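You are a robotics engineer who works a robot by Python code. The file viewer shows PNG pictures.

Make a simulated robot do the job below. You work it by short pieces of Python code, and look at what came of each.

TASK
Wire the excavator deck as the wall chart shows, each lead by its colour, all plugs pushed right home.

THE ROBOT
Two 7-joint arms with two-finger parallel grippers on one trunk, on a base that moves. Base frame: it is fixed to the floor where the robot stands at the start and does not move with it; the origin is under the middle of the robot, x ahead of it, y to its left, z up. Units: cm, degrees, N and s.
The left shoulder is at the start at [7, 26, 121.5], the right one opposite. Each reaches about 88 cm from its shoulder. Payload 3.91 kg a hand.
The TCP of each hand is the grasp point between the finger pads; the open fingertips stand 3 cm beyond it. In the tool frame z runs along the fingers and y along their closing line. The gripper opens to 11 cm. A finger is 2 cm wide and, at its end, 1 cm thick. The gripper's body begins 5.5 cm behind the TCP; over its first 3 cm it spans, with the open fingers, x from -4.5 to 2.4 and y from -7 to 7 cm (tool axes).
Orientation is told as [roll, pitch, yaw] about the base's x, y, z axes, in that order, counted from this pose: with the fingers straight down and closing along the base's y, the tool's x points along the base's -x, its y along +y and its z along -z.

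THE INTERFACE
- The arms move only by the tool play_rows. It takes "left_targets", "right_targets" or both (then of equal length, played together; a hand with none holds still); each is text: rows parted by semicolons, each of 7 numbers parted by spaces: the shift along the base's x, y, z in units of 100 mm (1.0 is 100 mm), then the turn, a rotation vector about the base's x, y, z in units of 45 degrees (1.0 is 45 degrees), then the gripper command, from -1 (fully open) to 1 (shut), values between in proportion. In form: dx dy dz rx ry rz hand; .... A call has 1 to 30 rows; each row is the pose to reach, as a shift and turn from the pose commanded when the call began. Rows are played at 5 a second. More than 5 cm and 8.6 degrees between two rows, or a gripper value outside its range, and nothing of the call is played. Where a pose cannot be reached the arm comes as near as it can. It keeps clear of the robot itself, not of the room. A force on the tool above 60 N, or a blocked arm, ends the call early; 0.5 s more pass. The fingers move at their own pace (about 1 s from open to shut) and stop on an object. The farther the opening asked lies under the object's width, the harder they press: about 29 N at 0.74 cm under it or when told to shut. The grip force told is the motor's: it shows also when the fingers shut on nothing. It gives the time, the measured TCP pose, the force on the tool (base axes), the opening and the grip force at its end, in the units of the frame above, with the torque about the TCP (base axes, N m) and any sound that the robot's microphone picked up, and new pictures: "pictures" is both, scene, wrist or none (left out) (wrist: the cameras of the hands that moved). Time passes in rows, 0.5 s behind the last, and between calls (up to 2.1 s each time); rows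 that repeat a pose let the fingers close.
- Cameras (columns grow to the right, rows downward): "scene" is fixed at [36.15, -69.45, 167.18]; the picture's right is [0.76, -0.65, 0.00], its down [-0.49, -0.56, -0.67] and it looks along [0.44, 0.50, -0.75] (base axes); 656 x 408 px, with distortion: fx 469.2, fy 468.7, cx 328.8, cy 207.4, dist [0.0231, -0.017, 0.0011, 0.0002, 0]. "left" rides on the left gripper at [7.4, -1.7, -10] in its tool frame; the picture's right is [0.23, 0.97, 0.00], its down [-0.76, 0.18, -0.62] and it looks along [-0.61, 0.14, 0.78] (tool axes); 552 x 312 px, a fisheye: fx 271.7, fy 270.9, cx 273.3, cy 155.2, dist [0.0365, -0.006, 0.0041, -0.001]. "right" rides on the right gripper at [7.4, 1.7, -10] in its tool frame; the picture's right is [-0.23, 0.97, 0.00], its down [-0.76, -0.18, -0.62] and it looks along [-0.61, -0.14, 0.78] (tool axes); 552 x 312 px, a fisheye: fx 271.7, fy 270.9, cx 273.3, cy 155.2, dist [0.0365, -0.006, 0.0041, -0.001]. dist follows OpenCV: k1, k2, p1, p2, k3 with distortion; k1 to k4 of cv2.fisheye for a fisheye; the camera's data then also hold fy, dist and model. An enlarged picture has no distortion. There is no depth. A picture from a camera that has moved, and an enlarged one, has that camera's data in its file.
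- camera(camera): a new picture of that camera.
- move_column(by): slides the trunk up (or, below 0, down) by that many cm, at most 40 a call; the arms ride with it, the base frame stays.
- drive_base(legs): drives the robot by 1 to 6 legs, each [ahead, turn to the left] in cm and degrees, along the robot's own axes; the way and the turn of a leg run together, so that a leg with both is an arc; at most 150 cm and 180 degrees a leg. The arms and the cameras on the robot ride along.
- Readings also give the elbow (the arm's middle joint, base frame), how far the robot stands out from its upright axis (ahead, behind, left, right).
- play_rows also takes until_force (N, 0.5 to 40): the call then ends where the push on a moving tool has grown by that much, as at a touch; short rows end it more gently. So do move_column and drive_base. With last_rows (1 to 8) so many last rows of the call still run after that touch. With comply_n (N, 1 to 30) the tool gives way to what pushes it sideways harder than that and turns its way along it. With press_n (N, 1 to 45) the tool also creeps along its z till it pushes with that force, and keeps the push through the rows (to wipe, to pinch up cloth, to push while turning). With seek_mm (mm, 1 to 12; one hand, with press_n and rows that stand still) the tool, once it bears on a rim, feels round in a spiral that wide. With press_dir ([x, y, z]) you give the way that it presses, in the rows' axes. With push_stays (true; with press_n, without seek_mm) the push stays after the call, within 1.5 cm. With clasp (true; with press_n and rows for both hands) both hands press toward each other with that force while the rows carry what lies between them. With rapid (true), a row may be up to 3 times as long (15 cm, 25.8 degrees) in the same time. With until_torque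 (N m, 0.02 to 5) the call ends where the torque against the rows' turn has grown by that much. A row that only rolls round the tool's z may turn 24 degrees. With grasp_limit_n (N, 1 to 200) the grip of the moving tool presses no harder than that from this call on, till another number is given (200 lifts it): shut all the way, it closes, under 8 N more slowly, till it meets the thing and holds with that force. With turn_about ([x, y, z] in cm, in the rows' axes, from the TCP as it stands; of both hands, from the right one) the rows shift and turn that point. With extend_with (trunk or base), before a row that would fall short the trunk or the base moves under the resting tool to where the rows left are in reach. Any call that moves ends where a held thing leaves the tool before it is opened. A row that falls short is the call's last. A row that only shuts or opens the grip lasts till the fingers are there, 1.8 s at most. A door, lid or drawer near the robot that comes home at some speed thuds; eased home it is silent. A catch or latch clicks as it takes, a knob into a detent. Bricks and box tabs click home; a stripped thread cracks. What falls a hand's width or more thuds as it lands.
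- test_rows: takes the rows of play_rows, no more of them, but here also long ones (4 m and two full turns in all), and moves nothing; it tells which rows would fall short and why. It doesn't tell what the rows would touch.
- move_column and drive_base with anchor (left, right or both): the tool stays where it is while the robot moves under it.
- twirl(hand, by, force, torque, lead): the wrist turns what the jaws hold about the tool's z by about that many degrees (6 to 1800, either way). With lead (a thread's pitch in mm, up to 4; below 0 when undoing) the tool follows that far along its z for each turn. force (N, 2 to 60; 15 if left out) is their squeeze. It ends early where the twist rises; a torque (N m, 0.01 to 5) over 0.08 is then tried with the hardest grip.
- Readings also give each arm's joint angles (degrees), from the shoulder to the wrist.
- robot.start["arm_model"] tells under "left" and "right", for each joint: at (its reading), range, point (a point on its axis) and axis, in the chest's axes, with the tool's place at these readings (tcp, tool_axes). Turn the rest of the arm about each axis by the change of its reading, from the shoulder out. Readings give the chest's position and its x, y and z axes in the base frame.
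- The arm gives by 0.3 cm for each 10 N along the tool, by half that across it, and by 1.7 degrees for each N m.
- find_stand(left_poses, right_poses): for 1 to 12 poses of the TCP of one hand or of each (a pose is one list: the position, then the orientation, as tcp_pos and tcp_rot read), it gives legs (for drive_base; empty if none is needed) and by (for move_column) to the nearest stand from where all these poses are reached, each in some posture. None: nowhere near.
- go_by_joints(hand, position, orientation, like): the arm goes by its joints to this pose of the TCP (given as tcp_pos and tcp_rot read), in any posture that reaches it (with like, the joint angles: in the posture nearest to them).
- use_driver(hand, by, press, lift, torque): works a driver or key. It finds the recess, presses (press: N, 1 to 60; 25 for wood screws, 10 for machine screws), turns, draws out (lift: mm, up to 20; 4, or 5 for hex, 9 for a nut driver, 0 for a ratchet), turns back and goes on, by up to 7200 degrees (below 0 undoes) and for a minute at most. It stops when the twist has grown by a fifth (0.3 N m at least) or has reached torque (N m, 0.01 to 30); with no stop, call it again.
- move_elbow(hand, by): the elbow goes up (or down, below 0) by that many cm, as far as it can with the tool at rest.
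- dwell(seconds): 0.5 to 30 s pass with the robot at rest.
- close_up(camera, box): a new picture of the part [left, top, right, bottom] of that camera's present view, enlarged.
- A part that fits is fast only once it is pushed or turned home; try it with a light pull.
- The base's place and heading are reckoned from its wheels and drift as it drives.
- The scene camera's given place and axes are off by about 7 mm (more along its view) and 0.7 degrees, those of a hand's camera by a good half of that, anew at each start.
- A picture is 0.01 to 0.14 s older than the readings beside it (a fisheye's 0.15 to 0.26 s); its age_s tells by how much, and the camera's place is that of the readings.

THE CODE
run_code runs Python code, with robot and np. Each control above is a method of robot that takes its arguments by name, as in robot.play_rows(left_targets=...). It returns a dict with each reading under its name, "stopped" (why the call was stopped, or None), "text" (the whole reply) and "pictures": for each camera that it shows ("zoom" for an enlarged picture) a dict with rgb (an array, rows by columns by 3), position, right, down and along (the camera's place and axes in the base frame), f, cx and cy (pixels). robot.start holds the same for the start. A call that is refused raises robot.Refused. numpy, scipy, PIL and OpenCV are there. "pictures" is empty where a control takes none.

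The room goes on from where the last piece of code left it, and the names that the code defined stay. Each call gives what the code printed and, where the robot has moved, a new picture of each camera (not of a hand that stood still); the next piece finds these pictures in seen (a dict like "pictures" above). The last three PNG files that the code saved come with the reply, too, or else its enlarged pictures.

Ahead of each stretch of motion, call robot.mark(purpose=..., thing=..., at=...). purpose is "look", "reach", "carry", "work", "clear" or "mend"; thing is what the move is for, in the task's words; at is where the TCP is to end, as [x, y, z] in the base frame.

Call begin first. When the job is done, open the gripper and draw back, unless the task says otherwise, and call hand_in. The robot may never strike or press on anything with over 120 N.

Request:
begin()

```text
The code runs in /workdir/runs/start0.
t: 0.0
left_tcp_pos: [60.58, 10.04, 116.05]
left_tcp_rot: [0.1, -0.1, 0.0]
left_ft_force: [0.6, 0.1, 0.0]
left_moment: [-0.01, -0.01, -0.01]
left_width: 11.0
left_grip_force: 0.2
left_joint angles: [122.9, 0.3, -118.3, 60.9, -83.6, 41.7, 144.6]
left_elbow: [39.95, 23.42, 140.75]
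right_tcp_pos: [45.96, -32.74, 108.91]
right_tcp_rot: [0.0, 0.0, 0.0]
right_ft_force: [-0.5, 0.1, -0.9]
right_moment: [0.04, -0.01, 0.02]
right_width: 10.99
right_grip_force: 0.0
right_joint angles: [124.0, 46.6, -111.0, 117.4, -83.6, 22.3, 157.8]
right_elbow: [30.93, -51.55, 136.33]
trunk travel left (down, up): [-72.5, 21.5]
robot x, y, heading: [-0.05, -0.25, 0.1]
stands out: [65.9, 28.4, 32.8, 59.1]
chest position: [0.08, -0.06, 121.54]
chest axes: [[1.0, 0.0, -0.0002], [0.0, 1.0, 0.0002], [0.0002, -0.0002, 1.0]]
at 0 s; pictures: scene, right, left
```

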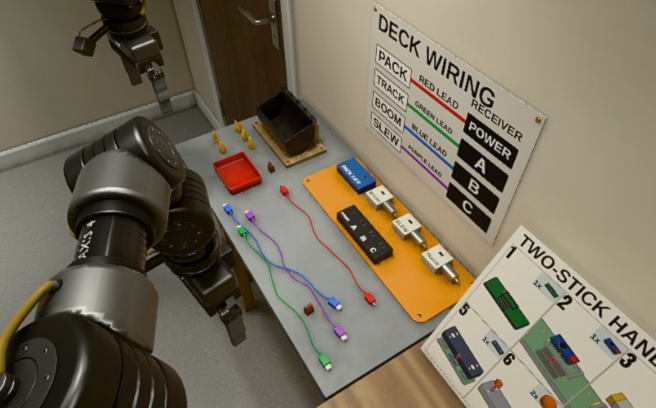

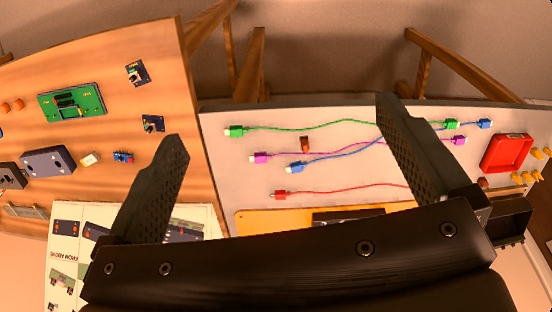

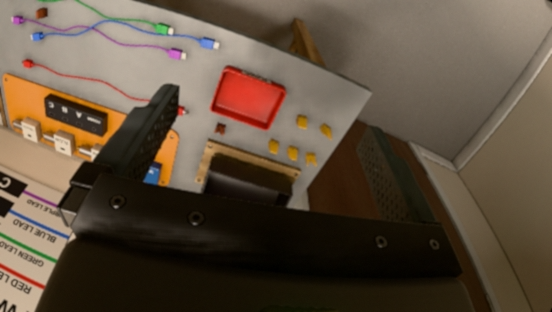

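```python
import pickle, json
from PIL import Image
print(robot.start.keys())
print(robot.start['arm_model'])
for k,v in robot.start['pictures'].items():
    print(k,{a:b for a,b in v.items() if a!='rgb'})
def sv(name,p,scale=1):
    im=Image.fromarray(np.asarray(p['rgb']).astype(np.uint8))
    if scale!=1: im=im.resize((im.width*scale,im.height*scale),Image.LANCZOS)
    im.save(name)
z1=robot.close_up(camera='scene',box=[350,0,560,250])
z2=robot.close_up(camera='scene',box=[300,150,480,310])
z3=robot.close_up(camera='scene',box=[200,170,400,390])
for i,z in enumerate([z1,z2,z3]):
    p=z['pictures']['zoom']; print({a:b for a,b in p.items() if a!='rgb'},p['rgb'].shape); sv(f'z{i}.png',p)
```

```text
dict_keys(['stopped', 'text', 't', 'left_tcp_pos', 'left_tcp_rot', 'left_ft_force', 'left_moment', 'left_width', 'left_grip_force', 'left_joint angles', 'left_elbow', 'right_tcp_pos', 'right_tcp_rot', 'right_ft_force', 'right_moment', 'right_width', 'right_grip_force', 'right_joint angles', 'right_elbow', 'trunk travel left (down, up)', 'robot x, y, heading', 'stands out', 'chest position', 'chest axes', 'pictures', 'arm_model'])
{'left': {'at': [122.85, 0.32, -118.27, 60.89, -83.65, 41.73, 144.56], 'range': [[-66.0, 170.0], [-23.0, 147.0], [-147.0, 147.0], [2.0, 144.0], [-84.0, 84.0], [-115.0, 115.0], [-172.0, 172.0]], 'point': [[6.98, 18.8, 0.01], [6.98, 26.03, 0.0], [16.51, 26.1, 6.16], [39.57, 23.51, 19.31], [56.23, 7.06, 19.5], [60.44, 10.05, 13.71], [60.45, 10.05, 8.21]], 'axis': [[0.0, -1.0, 0.0002], [-0.5427, 0.0001, 0.84], [-0.8399, -0.0056, -0.5427], [0.4757, 0.4735, -0.7413], [-0.6069, -0.4333, -0.6663], [-0.5802, 0.8145, -0.0013], [-0.0014, 0.0006, 1.0]], 'slides': [False, False, False, False, False, False, False], 'tcp': [60.47, 10.04, -5.29], 'tool_axes': [[-1.0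, -0.0003, -0.0014], [-0.0003, 1.0, -0.0006], [0.0014, -0.0006, -1.0]]}, 'right': {'at': [124.02, 46.65, -110.95, 117.44, -83.65, 22.3, 157.79], 'range': [[-66.0, 170.0], [-23.0, 147.0], [-147.0, 147.0], [2.0, 144.0], [-84.0, 84.0], [-115.0, 115.0], [-172.0, 172.0]], 'point': [[6.98, -18.76, 0.01], [6.98, -26.0, 0.01], [13.44, -34.25, 4.37], [30.87, -51.52, 14.81], [43.15, -31.63, 13.6], [45.88, -32.74, 6.43], [45.88, -32.75, 0.93]], 'axis': [[0.0, -1.0, 0.0002], [0.5596, -0.0001, -0.8287], [0.5689, -0.7271, 0.3843], [-0.3072, 0.2456, 0.9194], [0.8565, -0.3498, 0.3796], [0.3783, 0.9257, -0.0006], [-0.0001, -0.0006, -1.0]], 'slides': [False, False, False, False, False, False, False], 'tcp': [45.88, -32.75, -12.57], 'tool_axes': [[-1.0, 0.0004, 0.0001], [0.0004, 1.0, -0.0006], [-0.0001, -0.0006, -1.0]]}}
scene {'position': array([ 36.15, -69.45, 167.18]), 'right': array([ 0.7566, -0.6539,  0.    ]), 'down': array([-0.4878, -0.5644, -0.666 ]), 'along': array([ 0.4355,  0.5039, -0.746 ]), 'f': 469.2, 'cx': 328.8, 'cy': 207.4, 'fy': 468.7, 'dist': array([ 0.0231, -0.017 ,  0.0011,  0.0002,  0.    ]), 'model': 'radial', 'age_s': 0.095}
right {'position': array([ 38.54, -31.07, 118.8 ]), 'right': array([2.267e-01, 9.739e-01, 9.000e-04]), 'down': array([ 0.761 , -0.1778,  0.6238]), 'along': array([ 0.6078, -0.1408, -0.7815]), 'f': 271.7, 'cx': 273.3, 'cy': 155.2, 'fy': 270.9, 'dist': array([ 0.0365, -0.006 ,  0.0041, -0.001 ]), 'model': 'fisheye', 'age_s': 0.223}
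left {'position': array([ 52.99,   8.33, 126.38]), 'right': array([-2.296e-01,  9.733e-01, -9.000e-04]), 'down': array([0.7602, 0.1799, 0.6242]), 'along': array([ 0.6077,  0.1427, -0.7813]), 'f': 271.7, 'cx': 273.3, 'cy': 155.2, 'fy': 270.9, 'dist': array([ 0.0365, -0.006 ,  0.0041, -0.001 ]), 'model': 'fisheye', 'age_s': 0.244}
{'position': array([ 36.15, -69.45, 167.18]), 'right': array([ 0.7566, -0.6539,  0.    ]), 'down': array([-0.4878, -0.5644, -0.666 ]), 'along': array([ 0.4355,  0.5039, -0.746 ]), 'f': 773.3, 'cx': 120.9, 'cy': 341.2, 'age_s': 0.095} (412, 656, 3)
{'position': array([ 36.15, -69.45, 167.18]), 'right': array([ 0.7566, -0.6539,  0.    ]), 'down': array([-0.4878, -0.5644, -0.666 ]), 'along': array([ 0.4355,  0.5039, -0.746 ]), 'f': 1206.8, 'cx': 170.9, 'cy': 147.7, 'age_s': 0.095} (412, 656, 3)
{'position': array([ 36.15, -69.45, 167.18]), 'right': array([ 0.7566, -0.6539,  0.    ]), 'down': array([-0.4878, -0.5644, -0.666 ]), 'along': array([ 0.4355,  0.5039, -0.746 ]), 'f': 880.2, 'cx': 381.8, 'cy': 70.1, 'age_s': 0.095} (412, 656, 3)
at 0 s; pictures: z0.png, z1.png, z2.png
```

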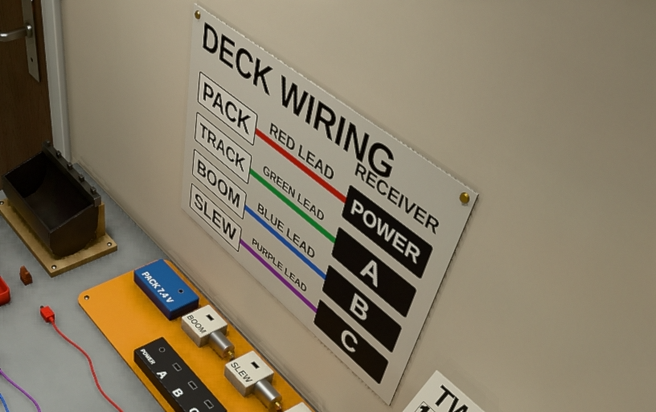

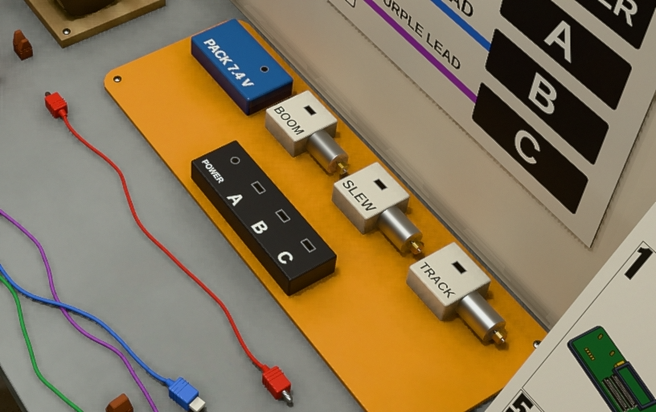

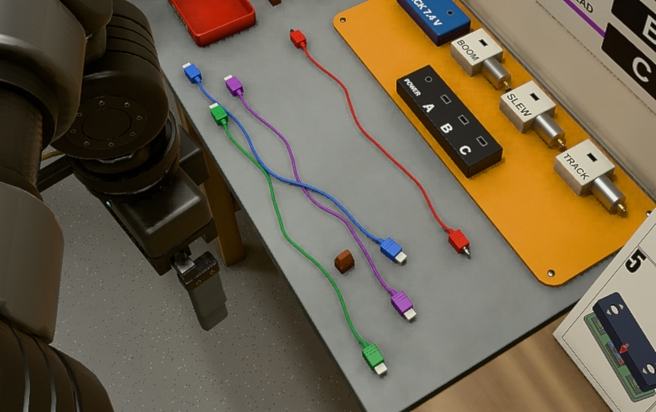

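```python
Z={}
def cu(cam,box,name,scale=1):
    z=robot.close_up(camera=cam,box=box)
    p=z['pictures']['zoom']; Z[name]=p; sv(name+'.png',p,scale); 
    print(name,p['f'],p['cx'],p['cy'],p['rgb'].shape)
    return p
cu('scene',[325,200,405,265],'s_rec',2)
cu('scene',[330,150,430,230],'s_pack',2)
cu('scene',[380,205,470,290],'s_track',2)
```

```text
s_rec 2968.6 99.2 46.7 (412, 656, 3)
s_pack 2411.0 65.0 295.3 (412, 656, 3)
s_track 2272.6 -137.2 11.7 (412, 656, 3)
at 0 s; pictures: s_rec.png, s_pack.png, s_track.png
```

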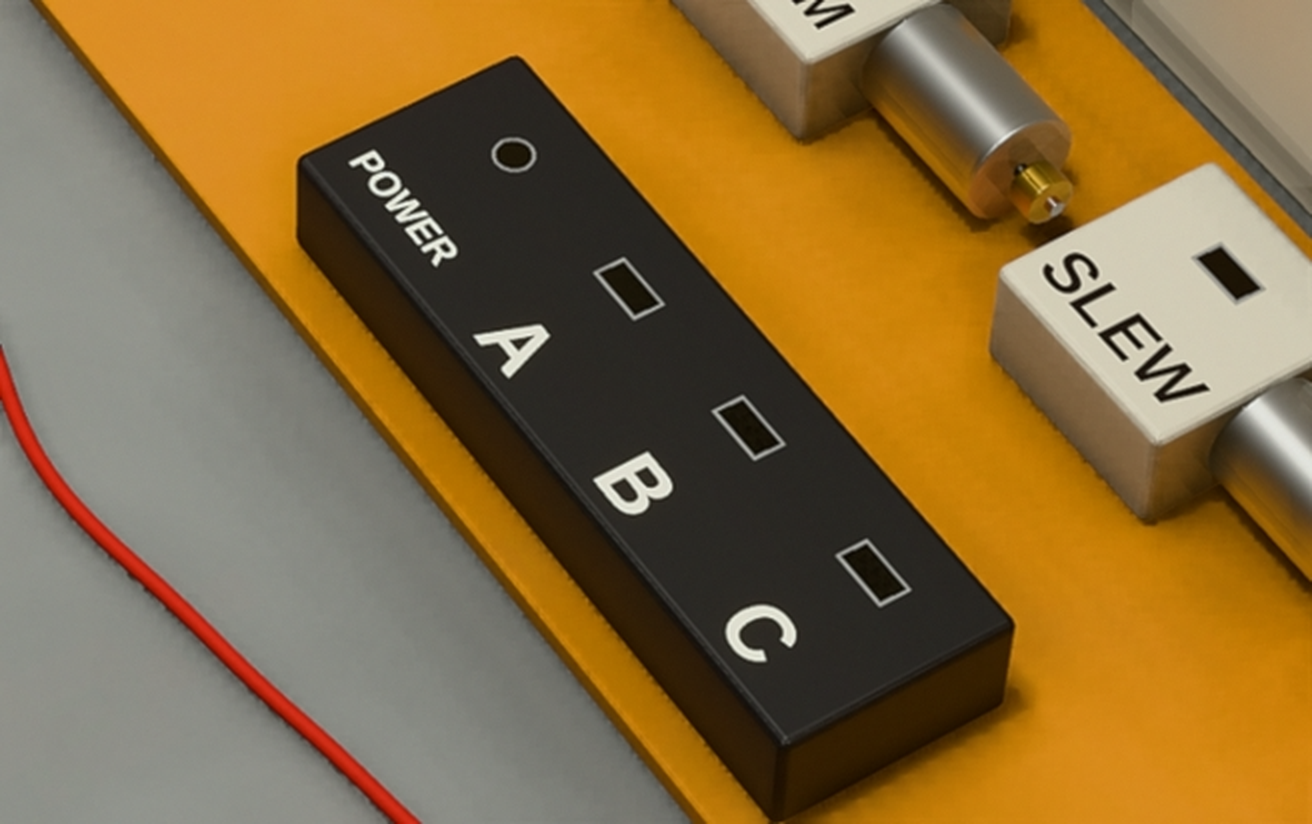

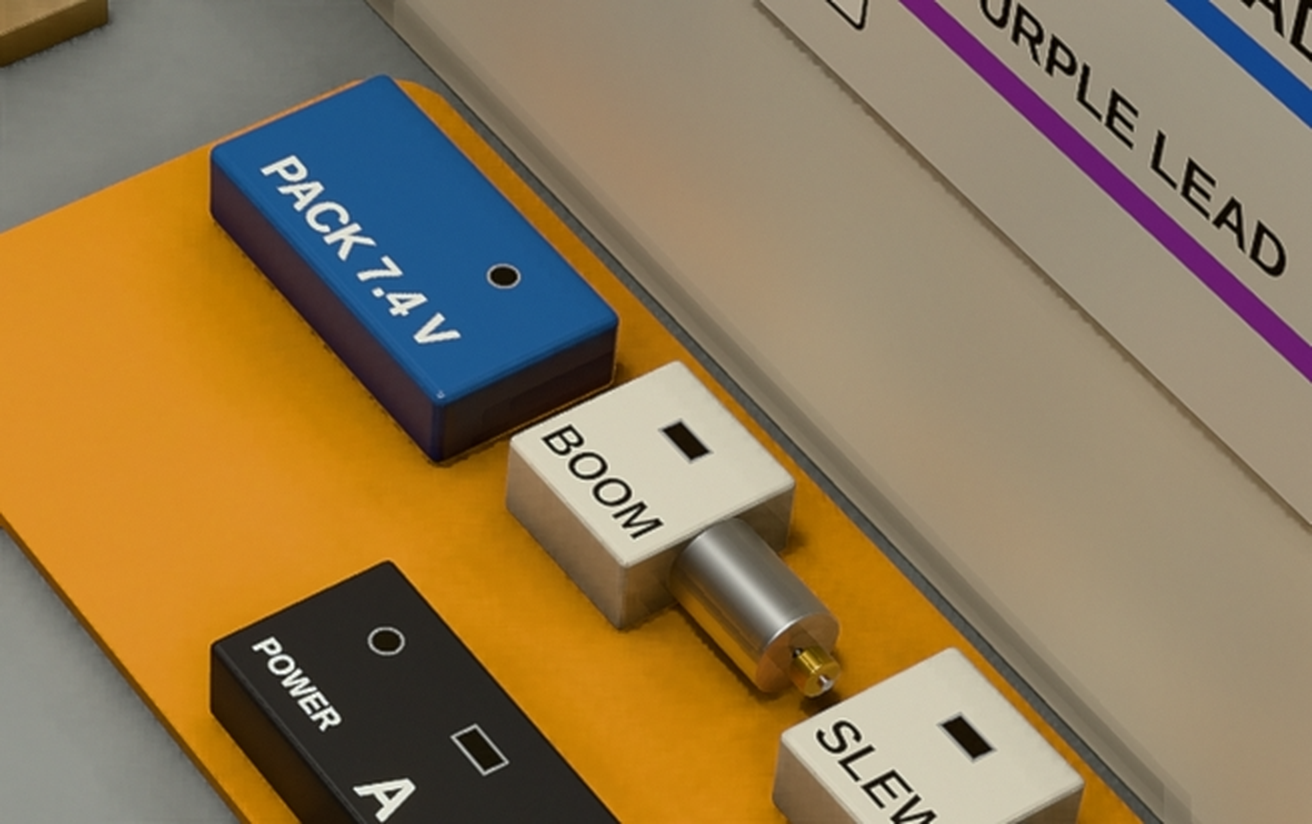

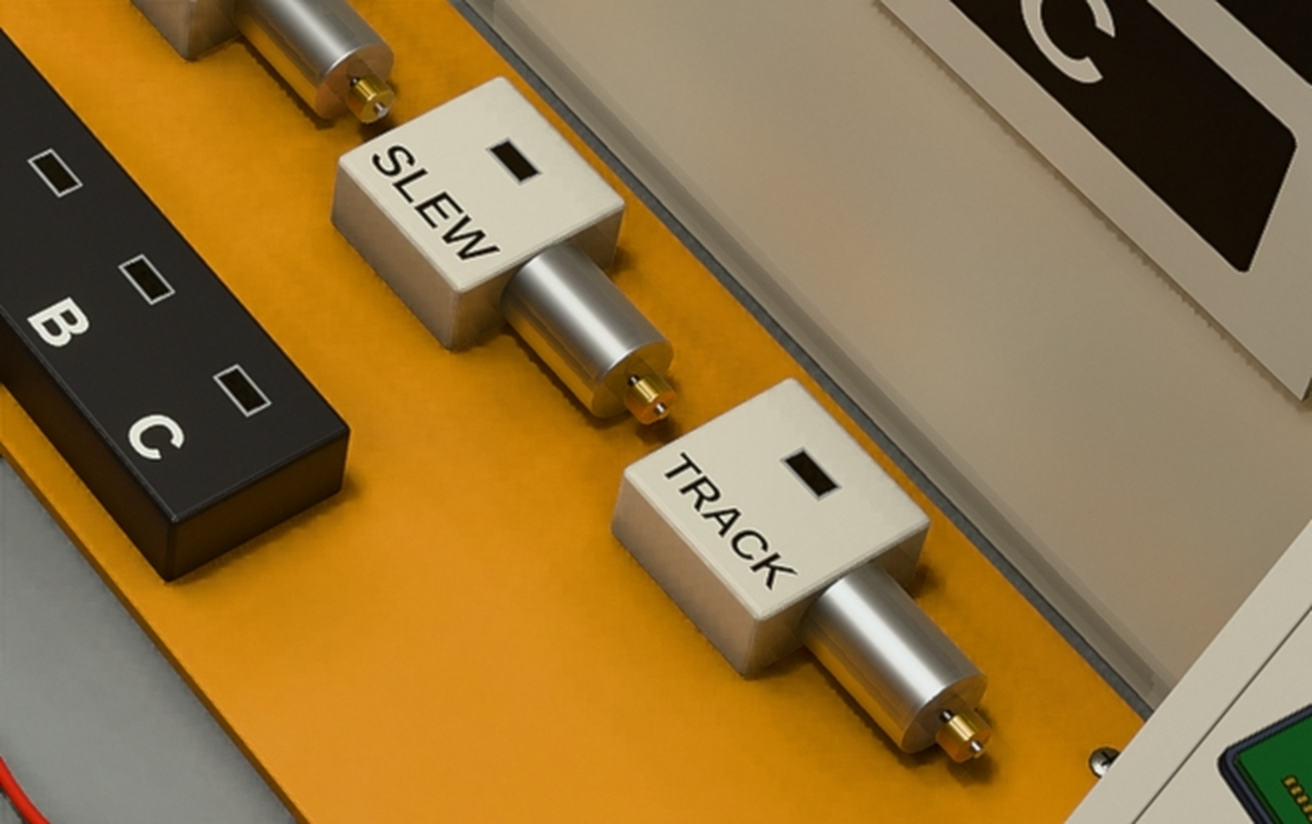

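```python
cu('scene',[210,178,310,245],'s_pl',2)
cu('scene',[290,285,390,375],'s_pr',2)
cu('scene',[235,220,335,310],'s_mid',2)
```

```text
s_pl 2878.6 749.5 180.5 (412, 656, 3)
s_pr 2157.0 276.5 -356.7 (412, 656, 3)
s_mid 2147.3 528.3 -57.8 (412, 656, 3)
at 0 s; pictures: s_pl.png, s_pr.png, s_mid.png
```

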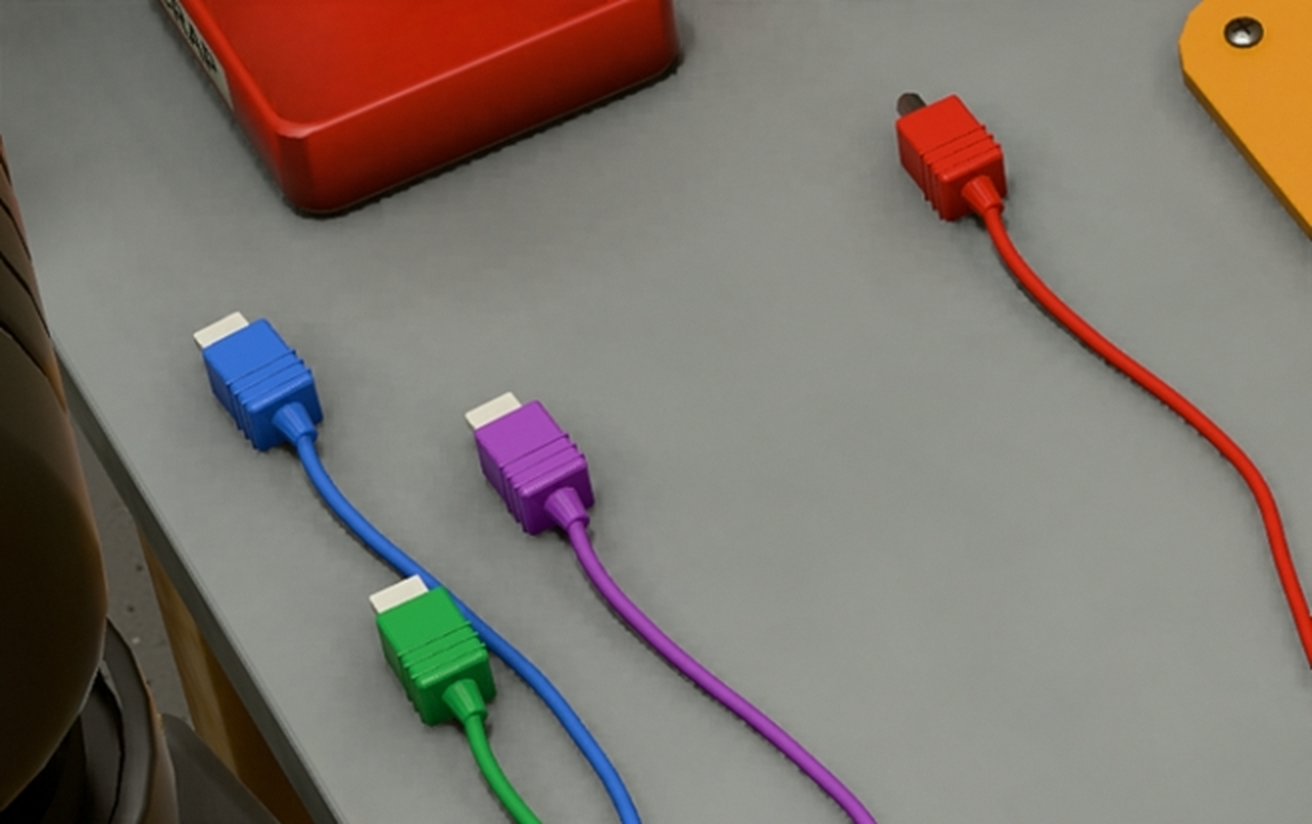

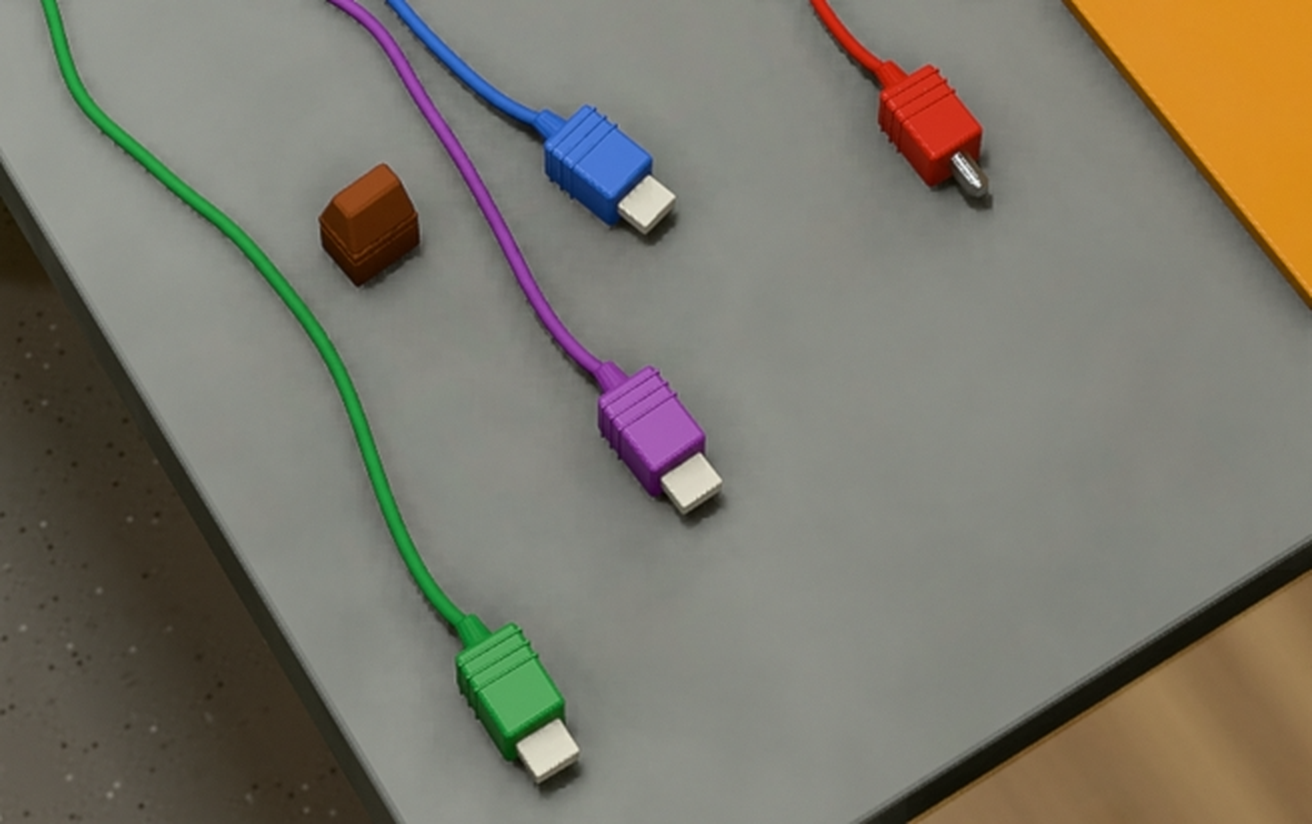

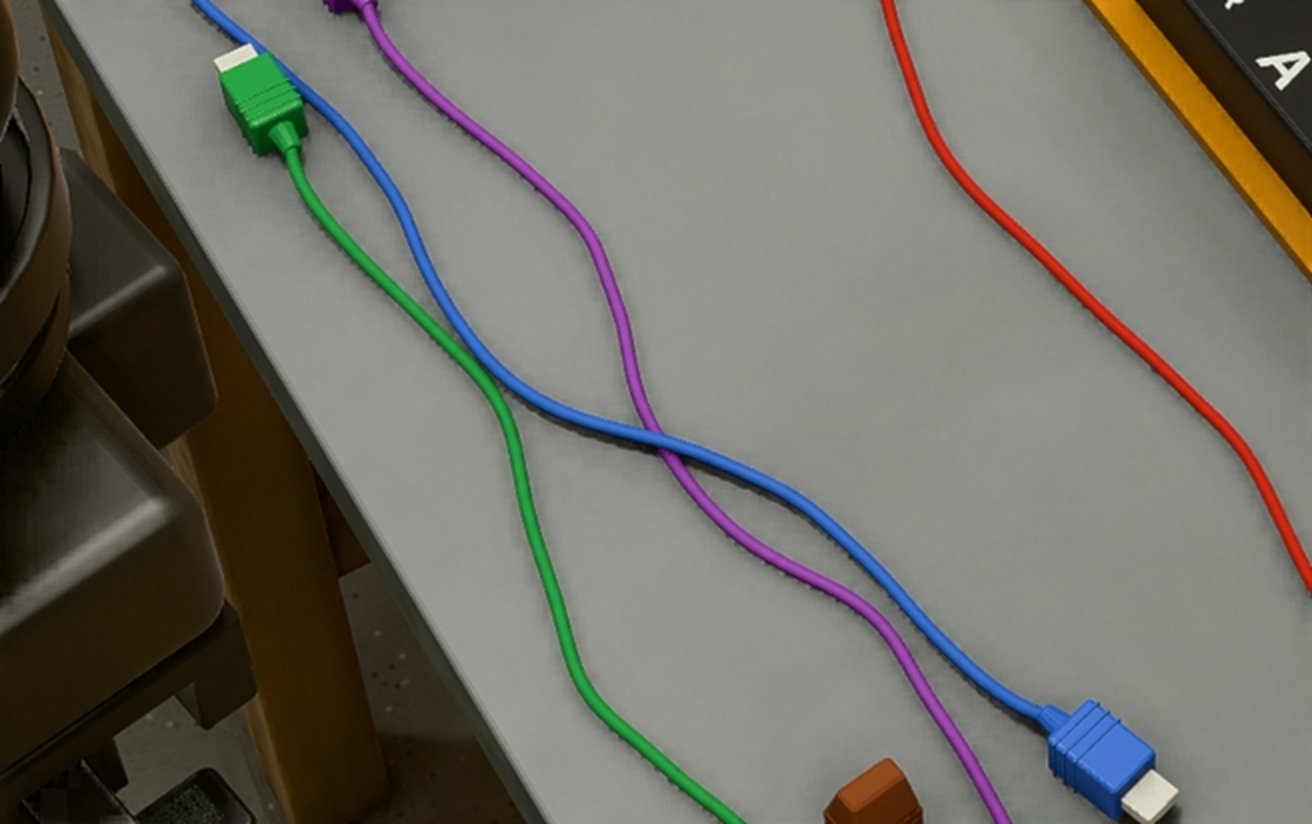

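```python
cu('right',[210,110,330,215],'r_pr',2)
cu('right',[410,95,530,175],'r_pl',2)
cu('left',[0,60,170,170],'l_deck',2)
```

```text
r_pr 1213.7 291.5 241.3 (552, 552, 3)
r_pl 695.2 -379.6 350.0 (552, 552, 3)
l_deck 471.5 739.4 386.1 (552, 552, 3)
at 0 s; pictures: r_pr.png, r_pl.png, l_deck.png
```

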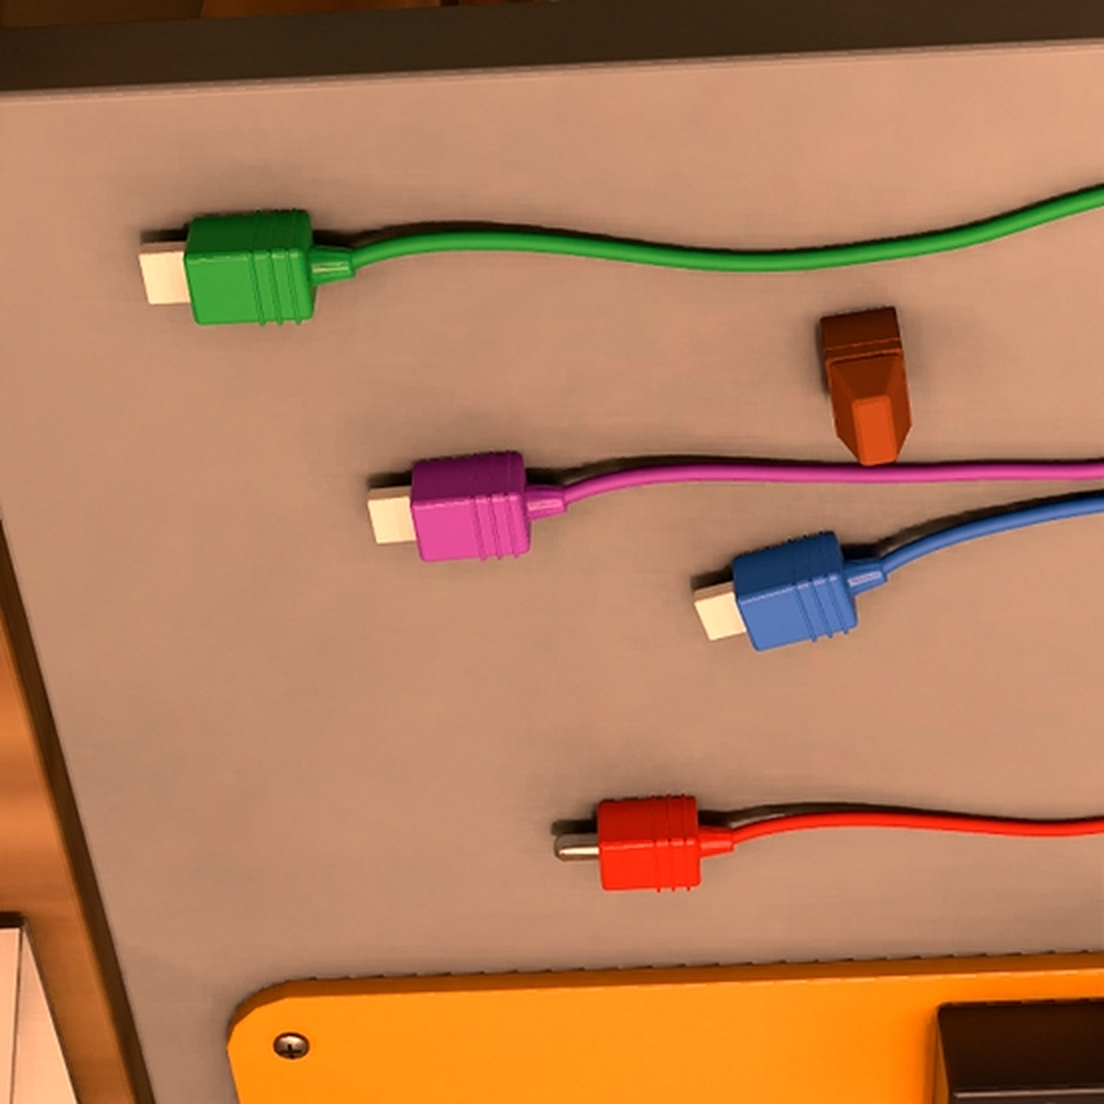

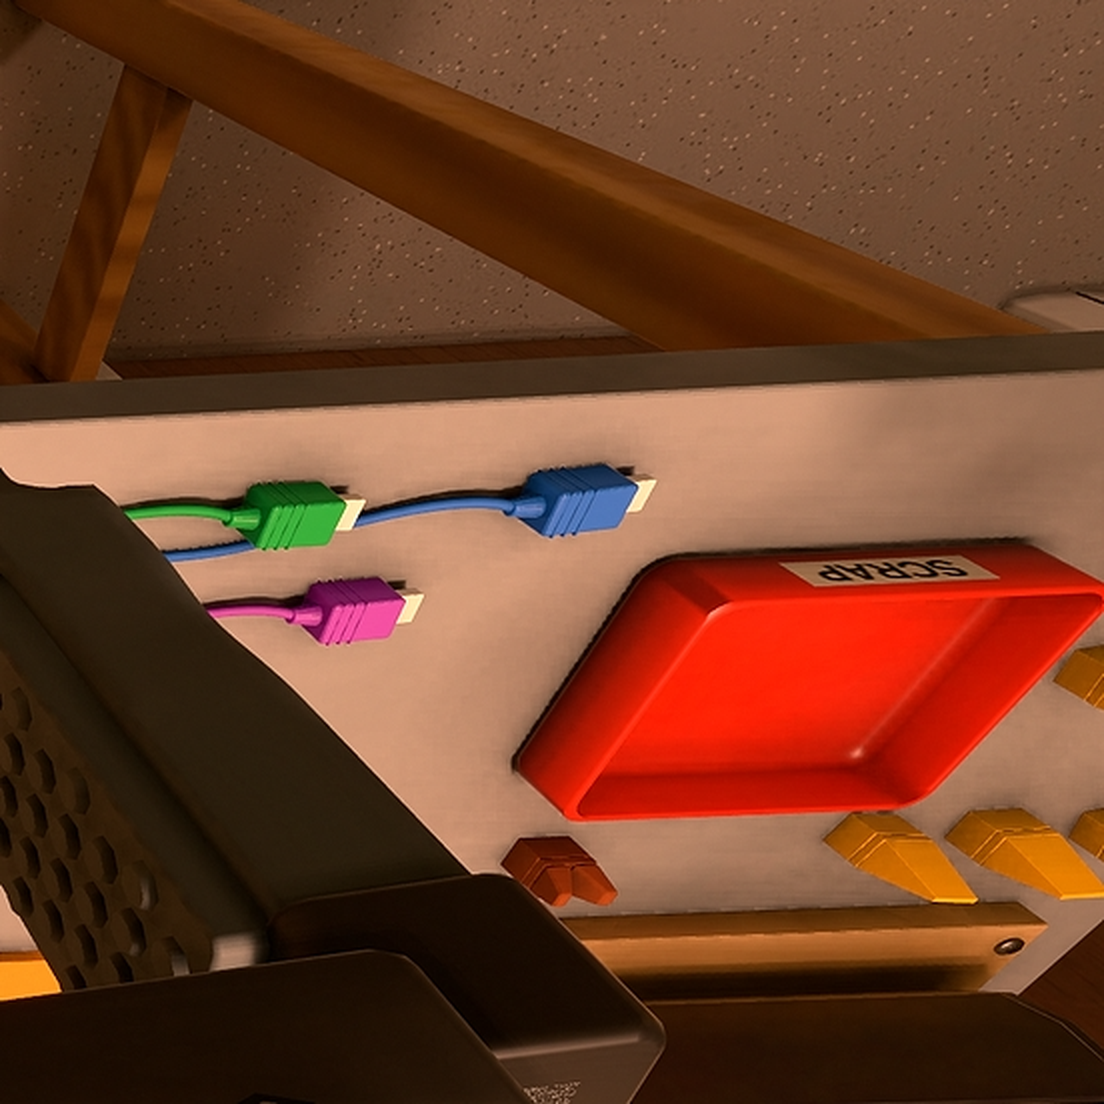

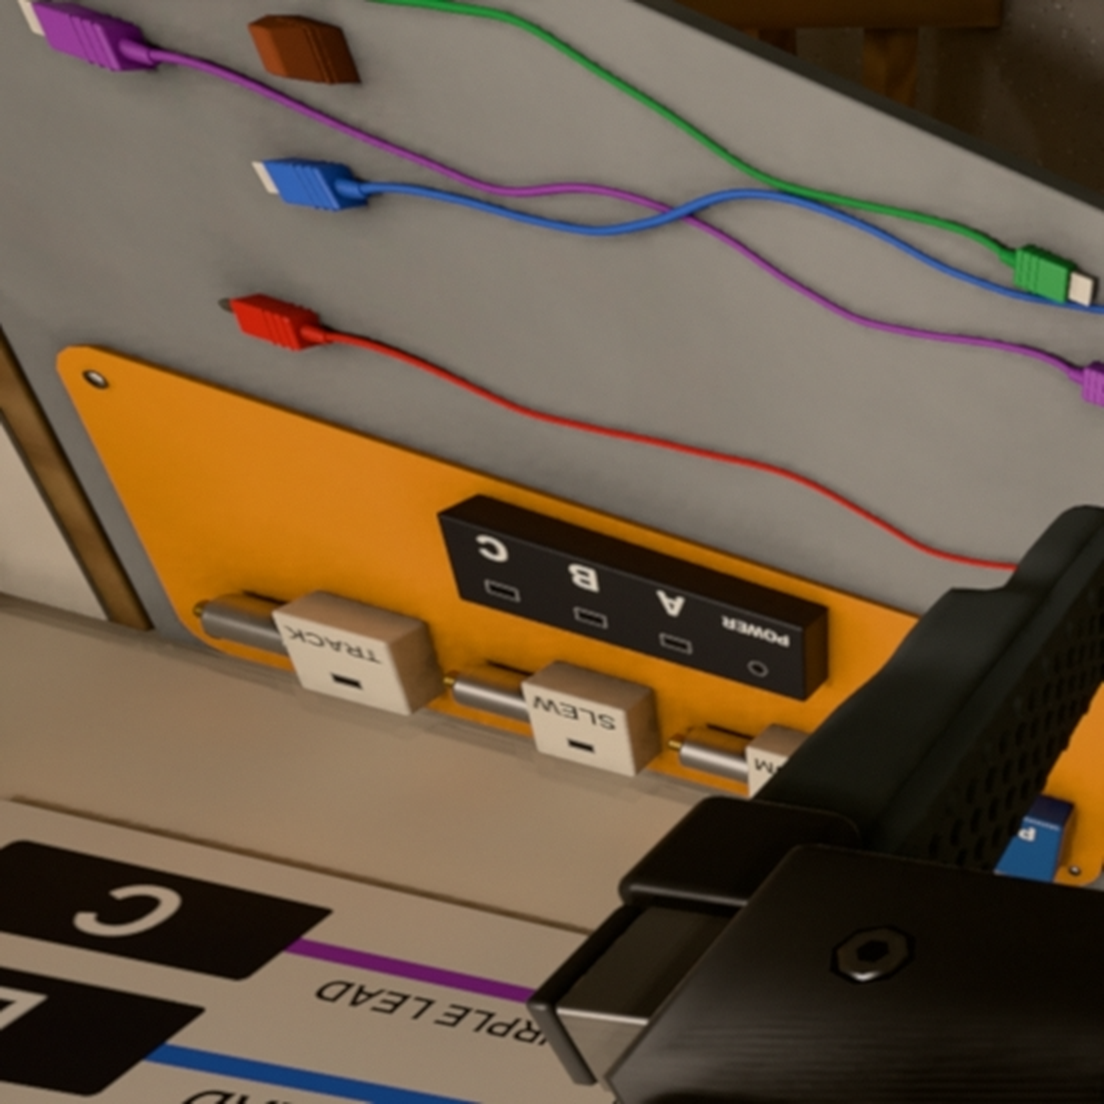

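```python
cu('left',[130,10,240,125],'l_pl',2)
cu('left',[0,0,100,80],'l_pr',2)
cu('scene',[160,90,360,220],'s_left',2)
```

```text
l_pl 1029.6 667.9 667.4 (552, 552, 3)
l_pr 547.1 961.5 638.8 (552, 552, 3)
s_left 1485.2 545.0 371.6 (412, 656, 3)
at 0 s; pictures: l_pl.png, l_pr.png, s_left.png
```

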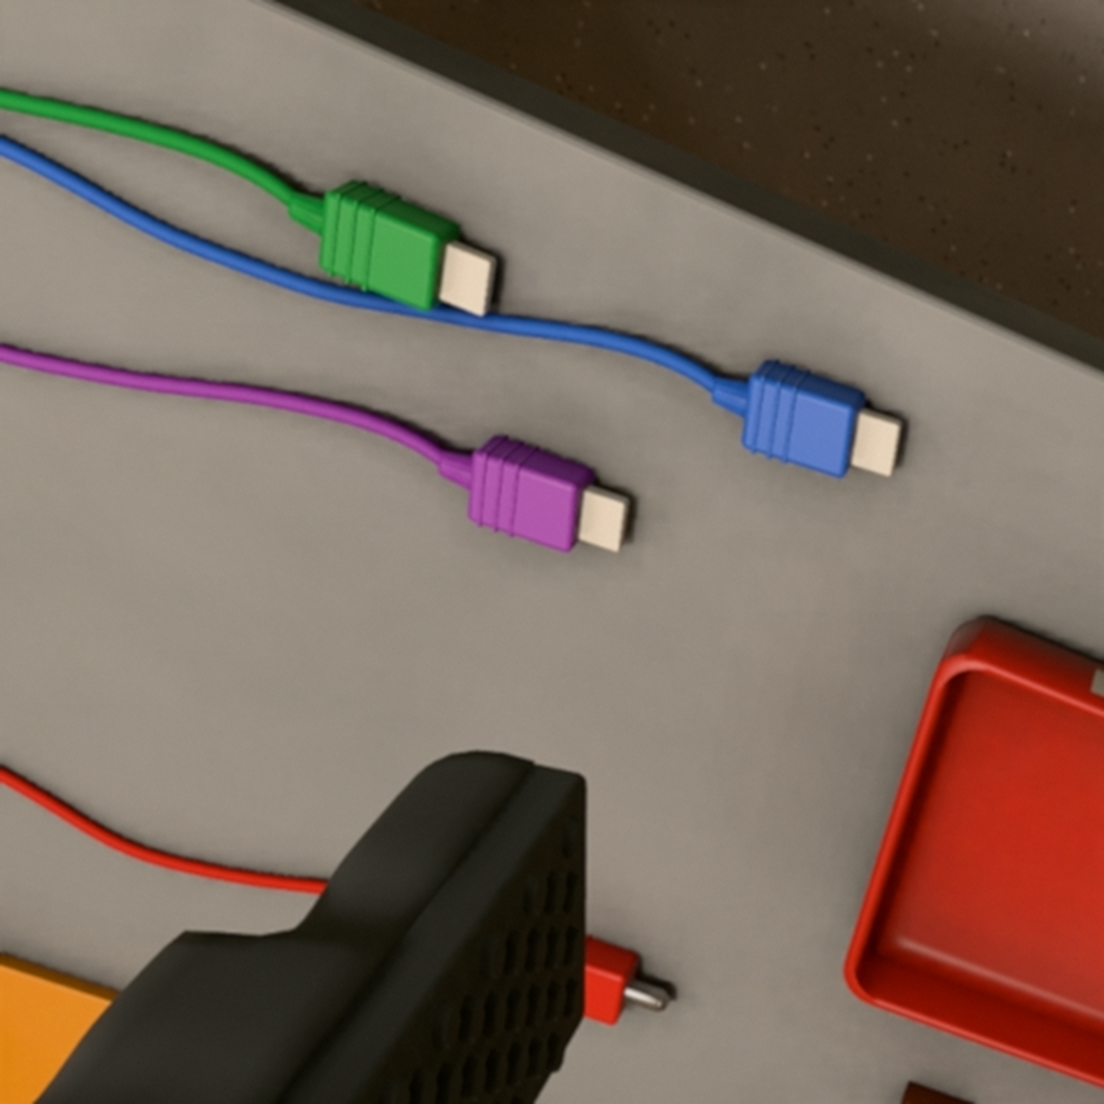

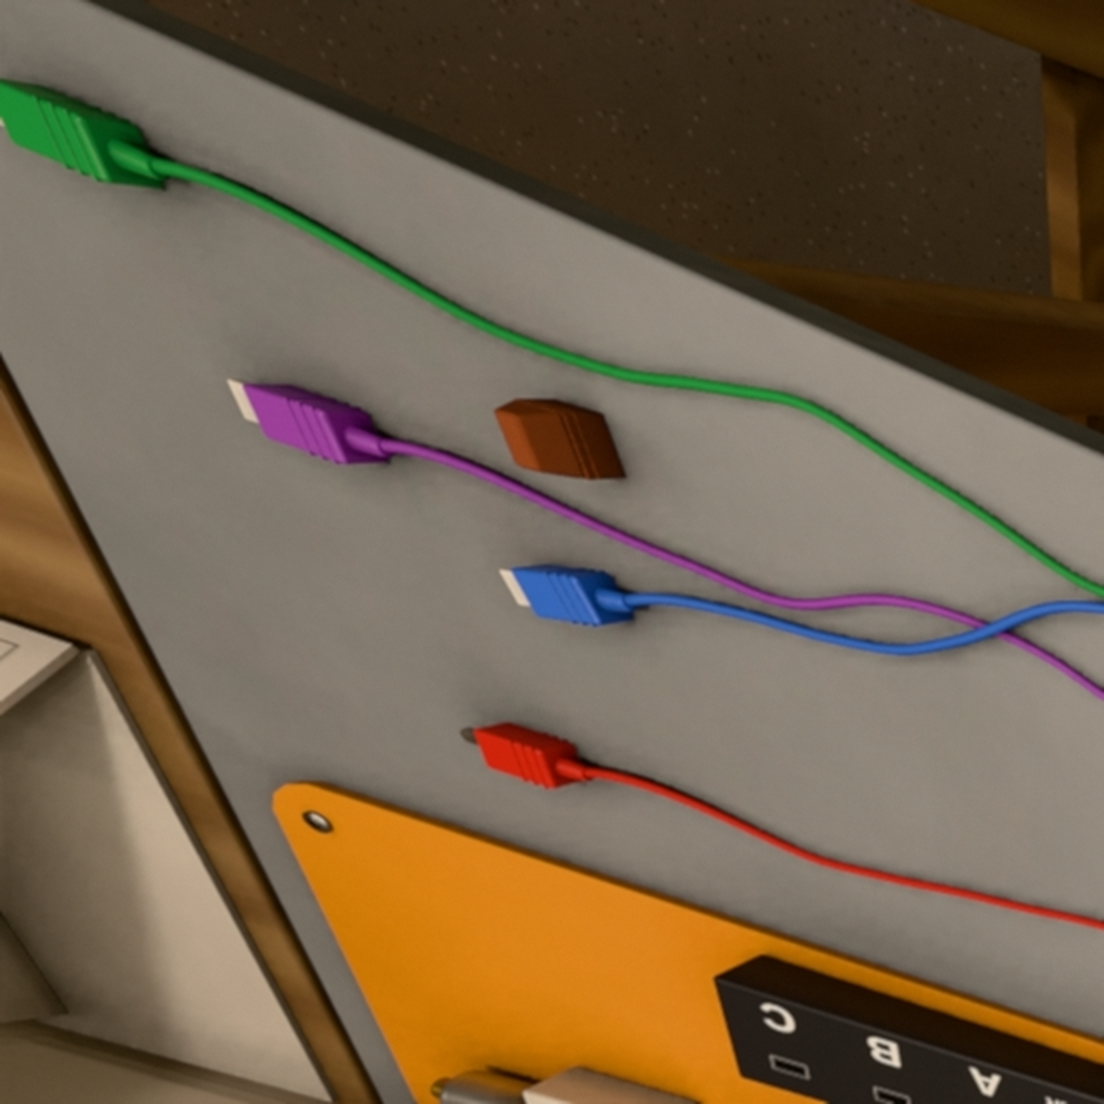

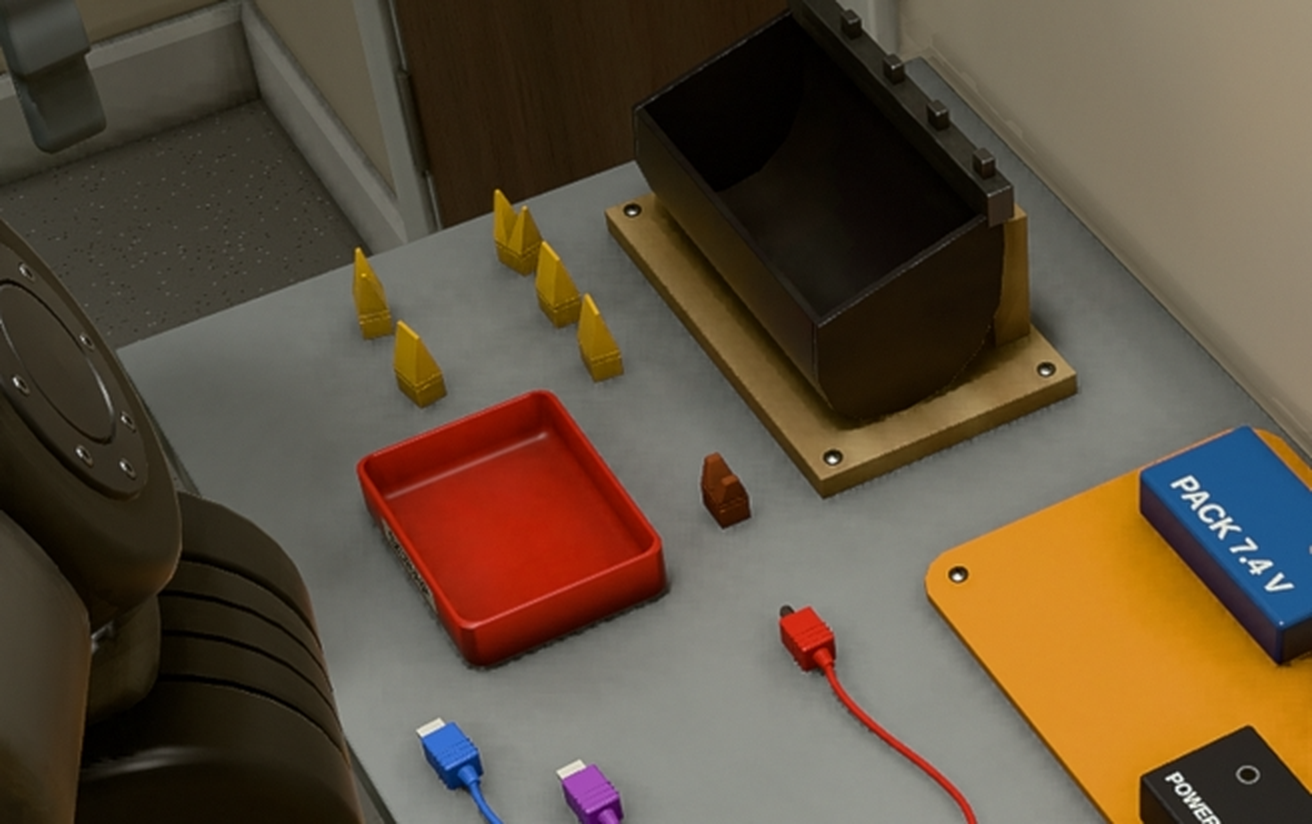

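```python
from scipy.spatial.transform import Rotation as Rot
from scipy.optimize import least_squares
np.set_printoptions(precision=2,suppress=True,linewidth=160)
def ray(p,u,v,s=2):
    u=(u+.5)/s-.5; v=(v+.5)/s-.5
    d=p['along']+p['right']*(u-p['cx'])/p['f']+p['down']*(v-p['cy'])/p['f']
    return np.array(p['position']),d/np.linalg.norm(d)
def tri(obs):
    A=np.zeros((3,3));b=np.zeros(3);rs=[]
    for n,u,v in obs:
        o,d=ray(Z[n],u,v);M=np.eye(3)-np.outer(d,d);A+=M;b+=M@o;rs.append((o,M))
    x=np.linalg.solve(A,b)
    return x,np.array([np.linalg.norm(M@(x-o)) for o,M in rs])
def onz(n,u,v,z,s=2):
    o,d=ray(Z[n],u,v,s);return o+d*(z-o[2])/d[2]
OBS={
'screwR':[('r_pr',291,1046),('l_pr',318,821)],
'gR':[('s_pr',549,746),('r_pr',165,277)],
'pR':[('s_pr',692,480),('r_pr',391,515)],
'bR':[('s_pr',647,202),('r_pr',719,613)],
'gL':[('s_pl',398,595),('l_pl',468,278),('r_pl',351,513)],
'bL':[('s_pl',221,330),('l_pl',877,443),('r_pl',642,495)],
'pL':[('s_pl',493,411),('l_pl',604,518),('r_pl',410,607)],
'POWER':[('s_rec',513,155),('l_deck',757,668)],
'A':[('s_rec',629,288),('l_deck',676,643)],
'B':[('s_rec',748,427),('l_deck',590,618)],
'C':[('s_rec',873,572),('l_deck',502,590)],
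'SLEW':[('s_track',514,161),('l_deck',581,745)],
'TRACK':[('s_track',811,473),('l_deck',347,681)],
'rRtip':[('s_pr',982,190),('r_pr',556,848),('l_pr',462,735)],
'rLtip':[('s_pl',906,98),('l_pl',668,1000)],
'screwB':[('s_left',1046,369),],
'screwBk':[('s_left',632,210),('r_pl',1009,947)],
}
for k,o in OBS.items():
    if len(o)>1: print(k,*tri(o))
```

```text
screwR [ 78.56 -46.83  84.62] [0.42 0.42]
gR [ 58.94 -42.93  85.06] [0.02 0.02]
pR [ 64.76 -40.65  85.09] [0.07 0.07]
bR [ 68.27 -35.34  85.25] [0.07 0.07]
gL [64.93 -5.27 85.19] [0.1  0.22 0.29]
bL [66.    2.29 85.38] [0.14 0.18 0.31]
pL [68.72 -2.79 85.28] [0.13 0.26 0.31]
POWER [ 85.64 -20.44  87.28] [0.38 0.38]
A [ 85.11 -23.98  87.19] [0.4 0.4]
B [ 84.53 -27.55  87.18] [0.38 0.38]
C [ 83.95 -31.12  87.1 ] [0.42 0.42]
SLEW [ 93.17 -30.67  87.17] [0.51 0.51]
TRACK [ 91.57 -40.8   87.05] [0.53 0.53]
rRtip [ 73.93 -39.7   84.74] [0.25 0.25 0.41]
rLtip [79.39 -1.14 85.16] [0.27 0.27]
screwBk [88.53 21.04 86.45] [0.39 0.39]
at 0 s; pictures: none, as the robot has not moved
```

```python
OBS.pop('screwB',None)
names=[k for k in OBS]
camof=lambda n:{'s':0,'r':1,'l':2}[n[0]]
def adj(p,c):
    R=Rot.from_rotvec(np.radians(c[3:])).as_matrix()
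    q=dict(p);q['position']=np.array(p['position'])+c[:3]
    for k in('right','down','along'):q[k]=R@p[k]
    return q
def proj(p,X,s=2):
    d=np.asarray(X)-p['position'];z=d@p['along']
    return np.stack([(p['cx']+p['f']*(d@p['right'])/z+.5)*s-.5,(p['cy']+p['f']*(d@p['down'])/z+.5)*s-.5],-1)
X0=np.array([tri(OBS[k])[0] for k in names])
def res(x):
    C=x[:18].reshape(3,6);X=x[18:].reshape(-1,3);r=[]
    for k,P in zip(names,X):
        for n,u,v in OBS[k]:
            r+=list((proj(adj(Z[n],C[camof(n)]),P)-[u,v])/2.0)
    r+=list(C[0]/[.5,.5,.5,.45,.45,.45])+list(C[1]/[.25,.25,.25,.25,.25,.25])+list(C[2]/[.25,.25,.25,.25,.25,.25])
    zz=np.array([X[names.index(k),2] for k in('gR','pR','bR','gL','bL','pL')]);r+=list((zz-zz.mean())/.03)
    zz=np.array([X[names.index(k),2] for k in('POWER','A','B','C')]);r+=list((zz-zz.mean())/.02)
    return np.array(r)
s=least_squares(res,np.r_[np.zeros(18),X0.ravel()])
C0=s.x[:18].reshape(3,6);print(C0,s.cost)
P0=dict(zip(names,s.x[18:].reshape(-1,3)))
for k in names:print(k,P0[k])
ZA={n:adj(p,C0[camof(n)]) for n,p in Z.items()}
def tria(obs):
    A=np.zeros((3,3));b=np.zeros(3);rs=[]
    for n,u,v in obs:
        o,d=ray(ZA[n],u,v);M=np.eye(3)-np.outer(d,d);A+=M;b+=M@o;rs.append((o,M))
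    x=np.linalg.solve(A,b)
    return x,np.array([np.linalg.norm(M@(x-o)) for o,M in rs])
def onza(n,u,v,z,s=2):
    o,d=ray(ZA[n],u,v,s);return o+d*(z-o[2])/d[2]
print('tooth top',tria([('s_pr',362,187),('r_pr',875,430)]))
print('tooth base corner',tria([('s_pr',359,286),('r_pr',821,318)]))
print('green R top front near',tria([('s_pr',507,738),('r_pr',187,259)]))
print('green R top front far',tria([('s_pr',563,701),('r_pr',196,322)]))
print('green R bottom front near',tria([('s_pr',507,759),('r_pr',189,219)]))
print('green R top rear near',tria([('s_pr',458,658),('r_pr',309,254)]))
```

```text
[[ 0.25  0.19 -0.3  -0.1   0.41 -0.56]
 [-0.05 -0.12 -0.25 -0.13  0.12  0.08]
 [-0.01  0.08  0.33 -0.12 -0.23  0.03]] 6.4108132006674285
screwR [ 78.78 -47.17  84.53]
gR [ 58.86 -43.15  84.68]
pR [ 64.7  -40.88  84.67]
bR [ 68.32 -35.56  84.68]
gL [65.16 -5.46 84.67]
bL [66.32  2.23 84.68]
pL [69.03 -2.93 84.68]
POWER [ 86.   -20.94  86.94]
A [ 85.41 -24.5   86.93]
B [ 84.78 -28.07  86.94]
C [ 84.16 -31.65  86.93]
SLEW [ 93.45 -31.22  86.96]
TRACK [ 91.72 -41.35  86.94]
rRtip [ 73.96 -40.05  84.55]
rLtip [80.   -1.4  84.45]
screwBk [89.39 21.59 85.16]
tooth top (array([ 63.4 , -32.03,  86.4 ]), array([0.01, 0.01]))
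tooth base corner (array([ 62.69, -32.65,  83.91]), array([0.01, 0.01]))
green R top front near (array([ 58.3 , -42.56,  85.09]), array([0.08, 0.08]))
green R top front far (array([ 59.54, -42.78,  85.16]), array([0.02, 0.02]))
green R bottom front near (array([ 58.23, -42.59,  84.08]), array([0.01, 0.01]))
green R top rear near (array([ 58.71, -40.63,  84.96]), array([0.11, 0.11]))
at 0 s; pictures: none, as the robot has not moved
```

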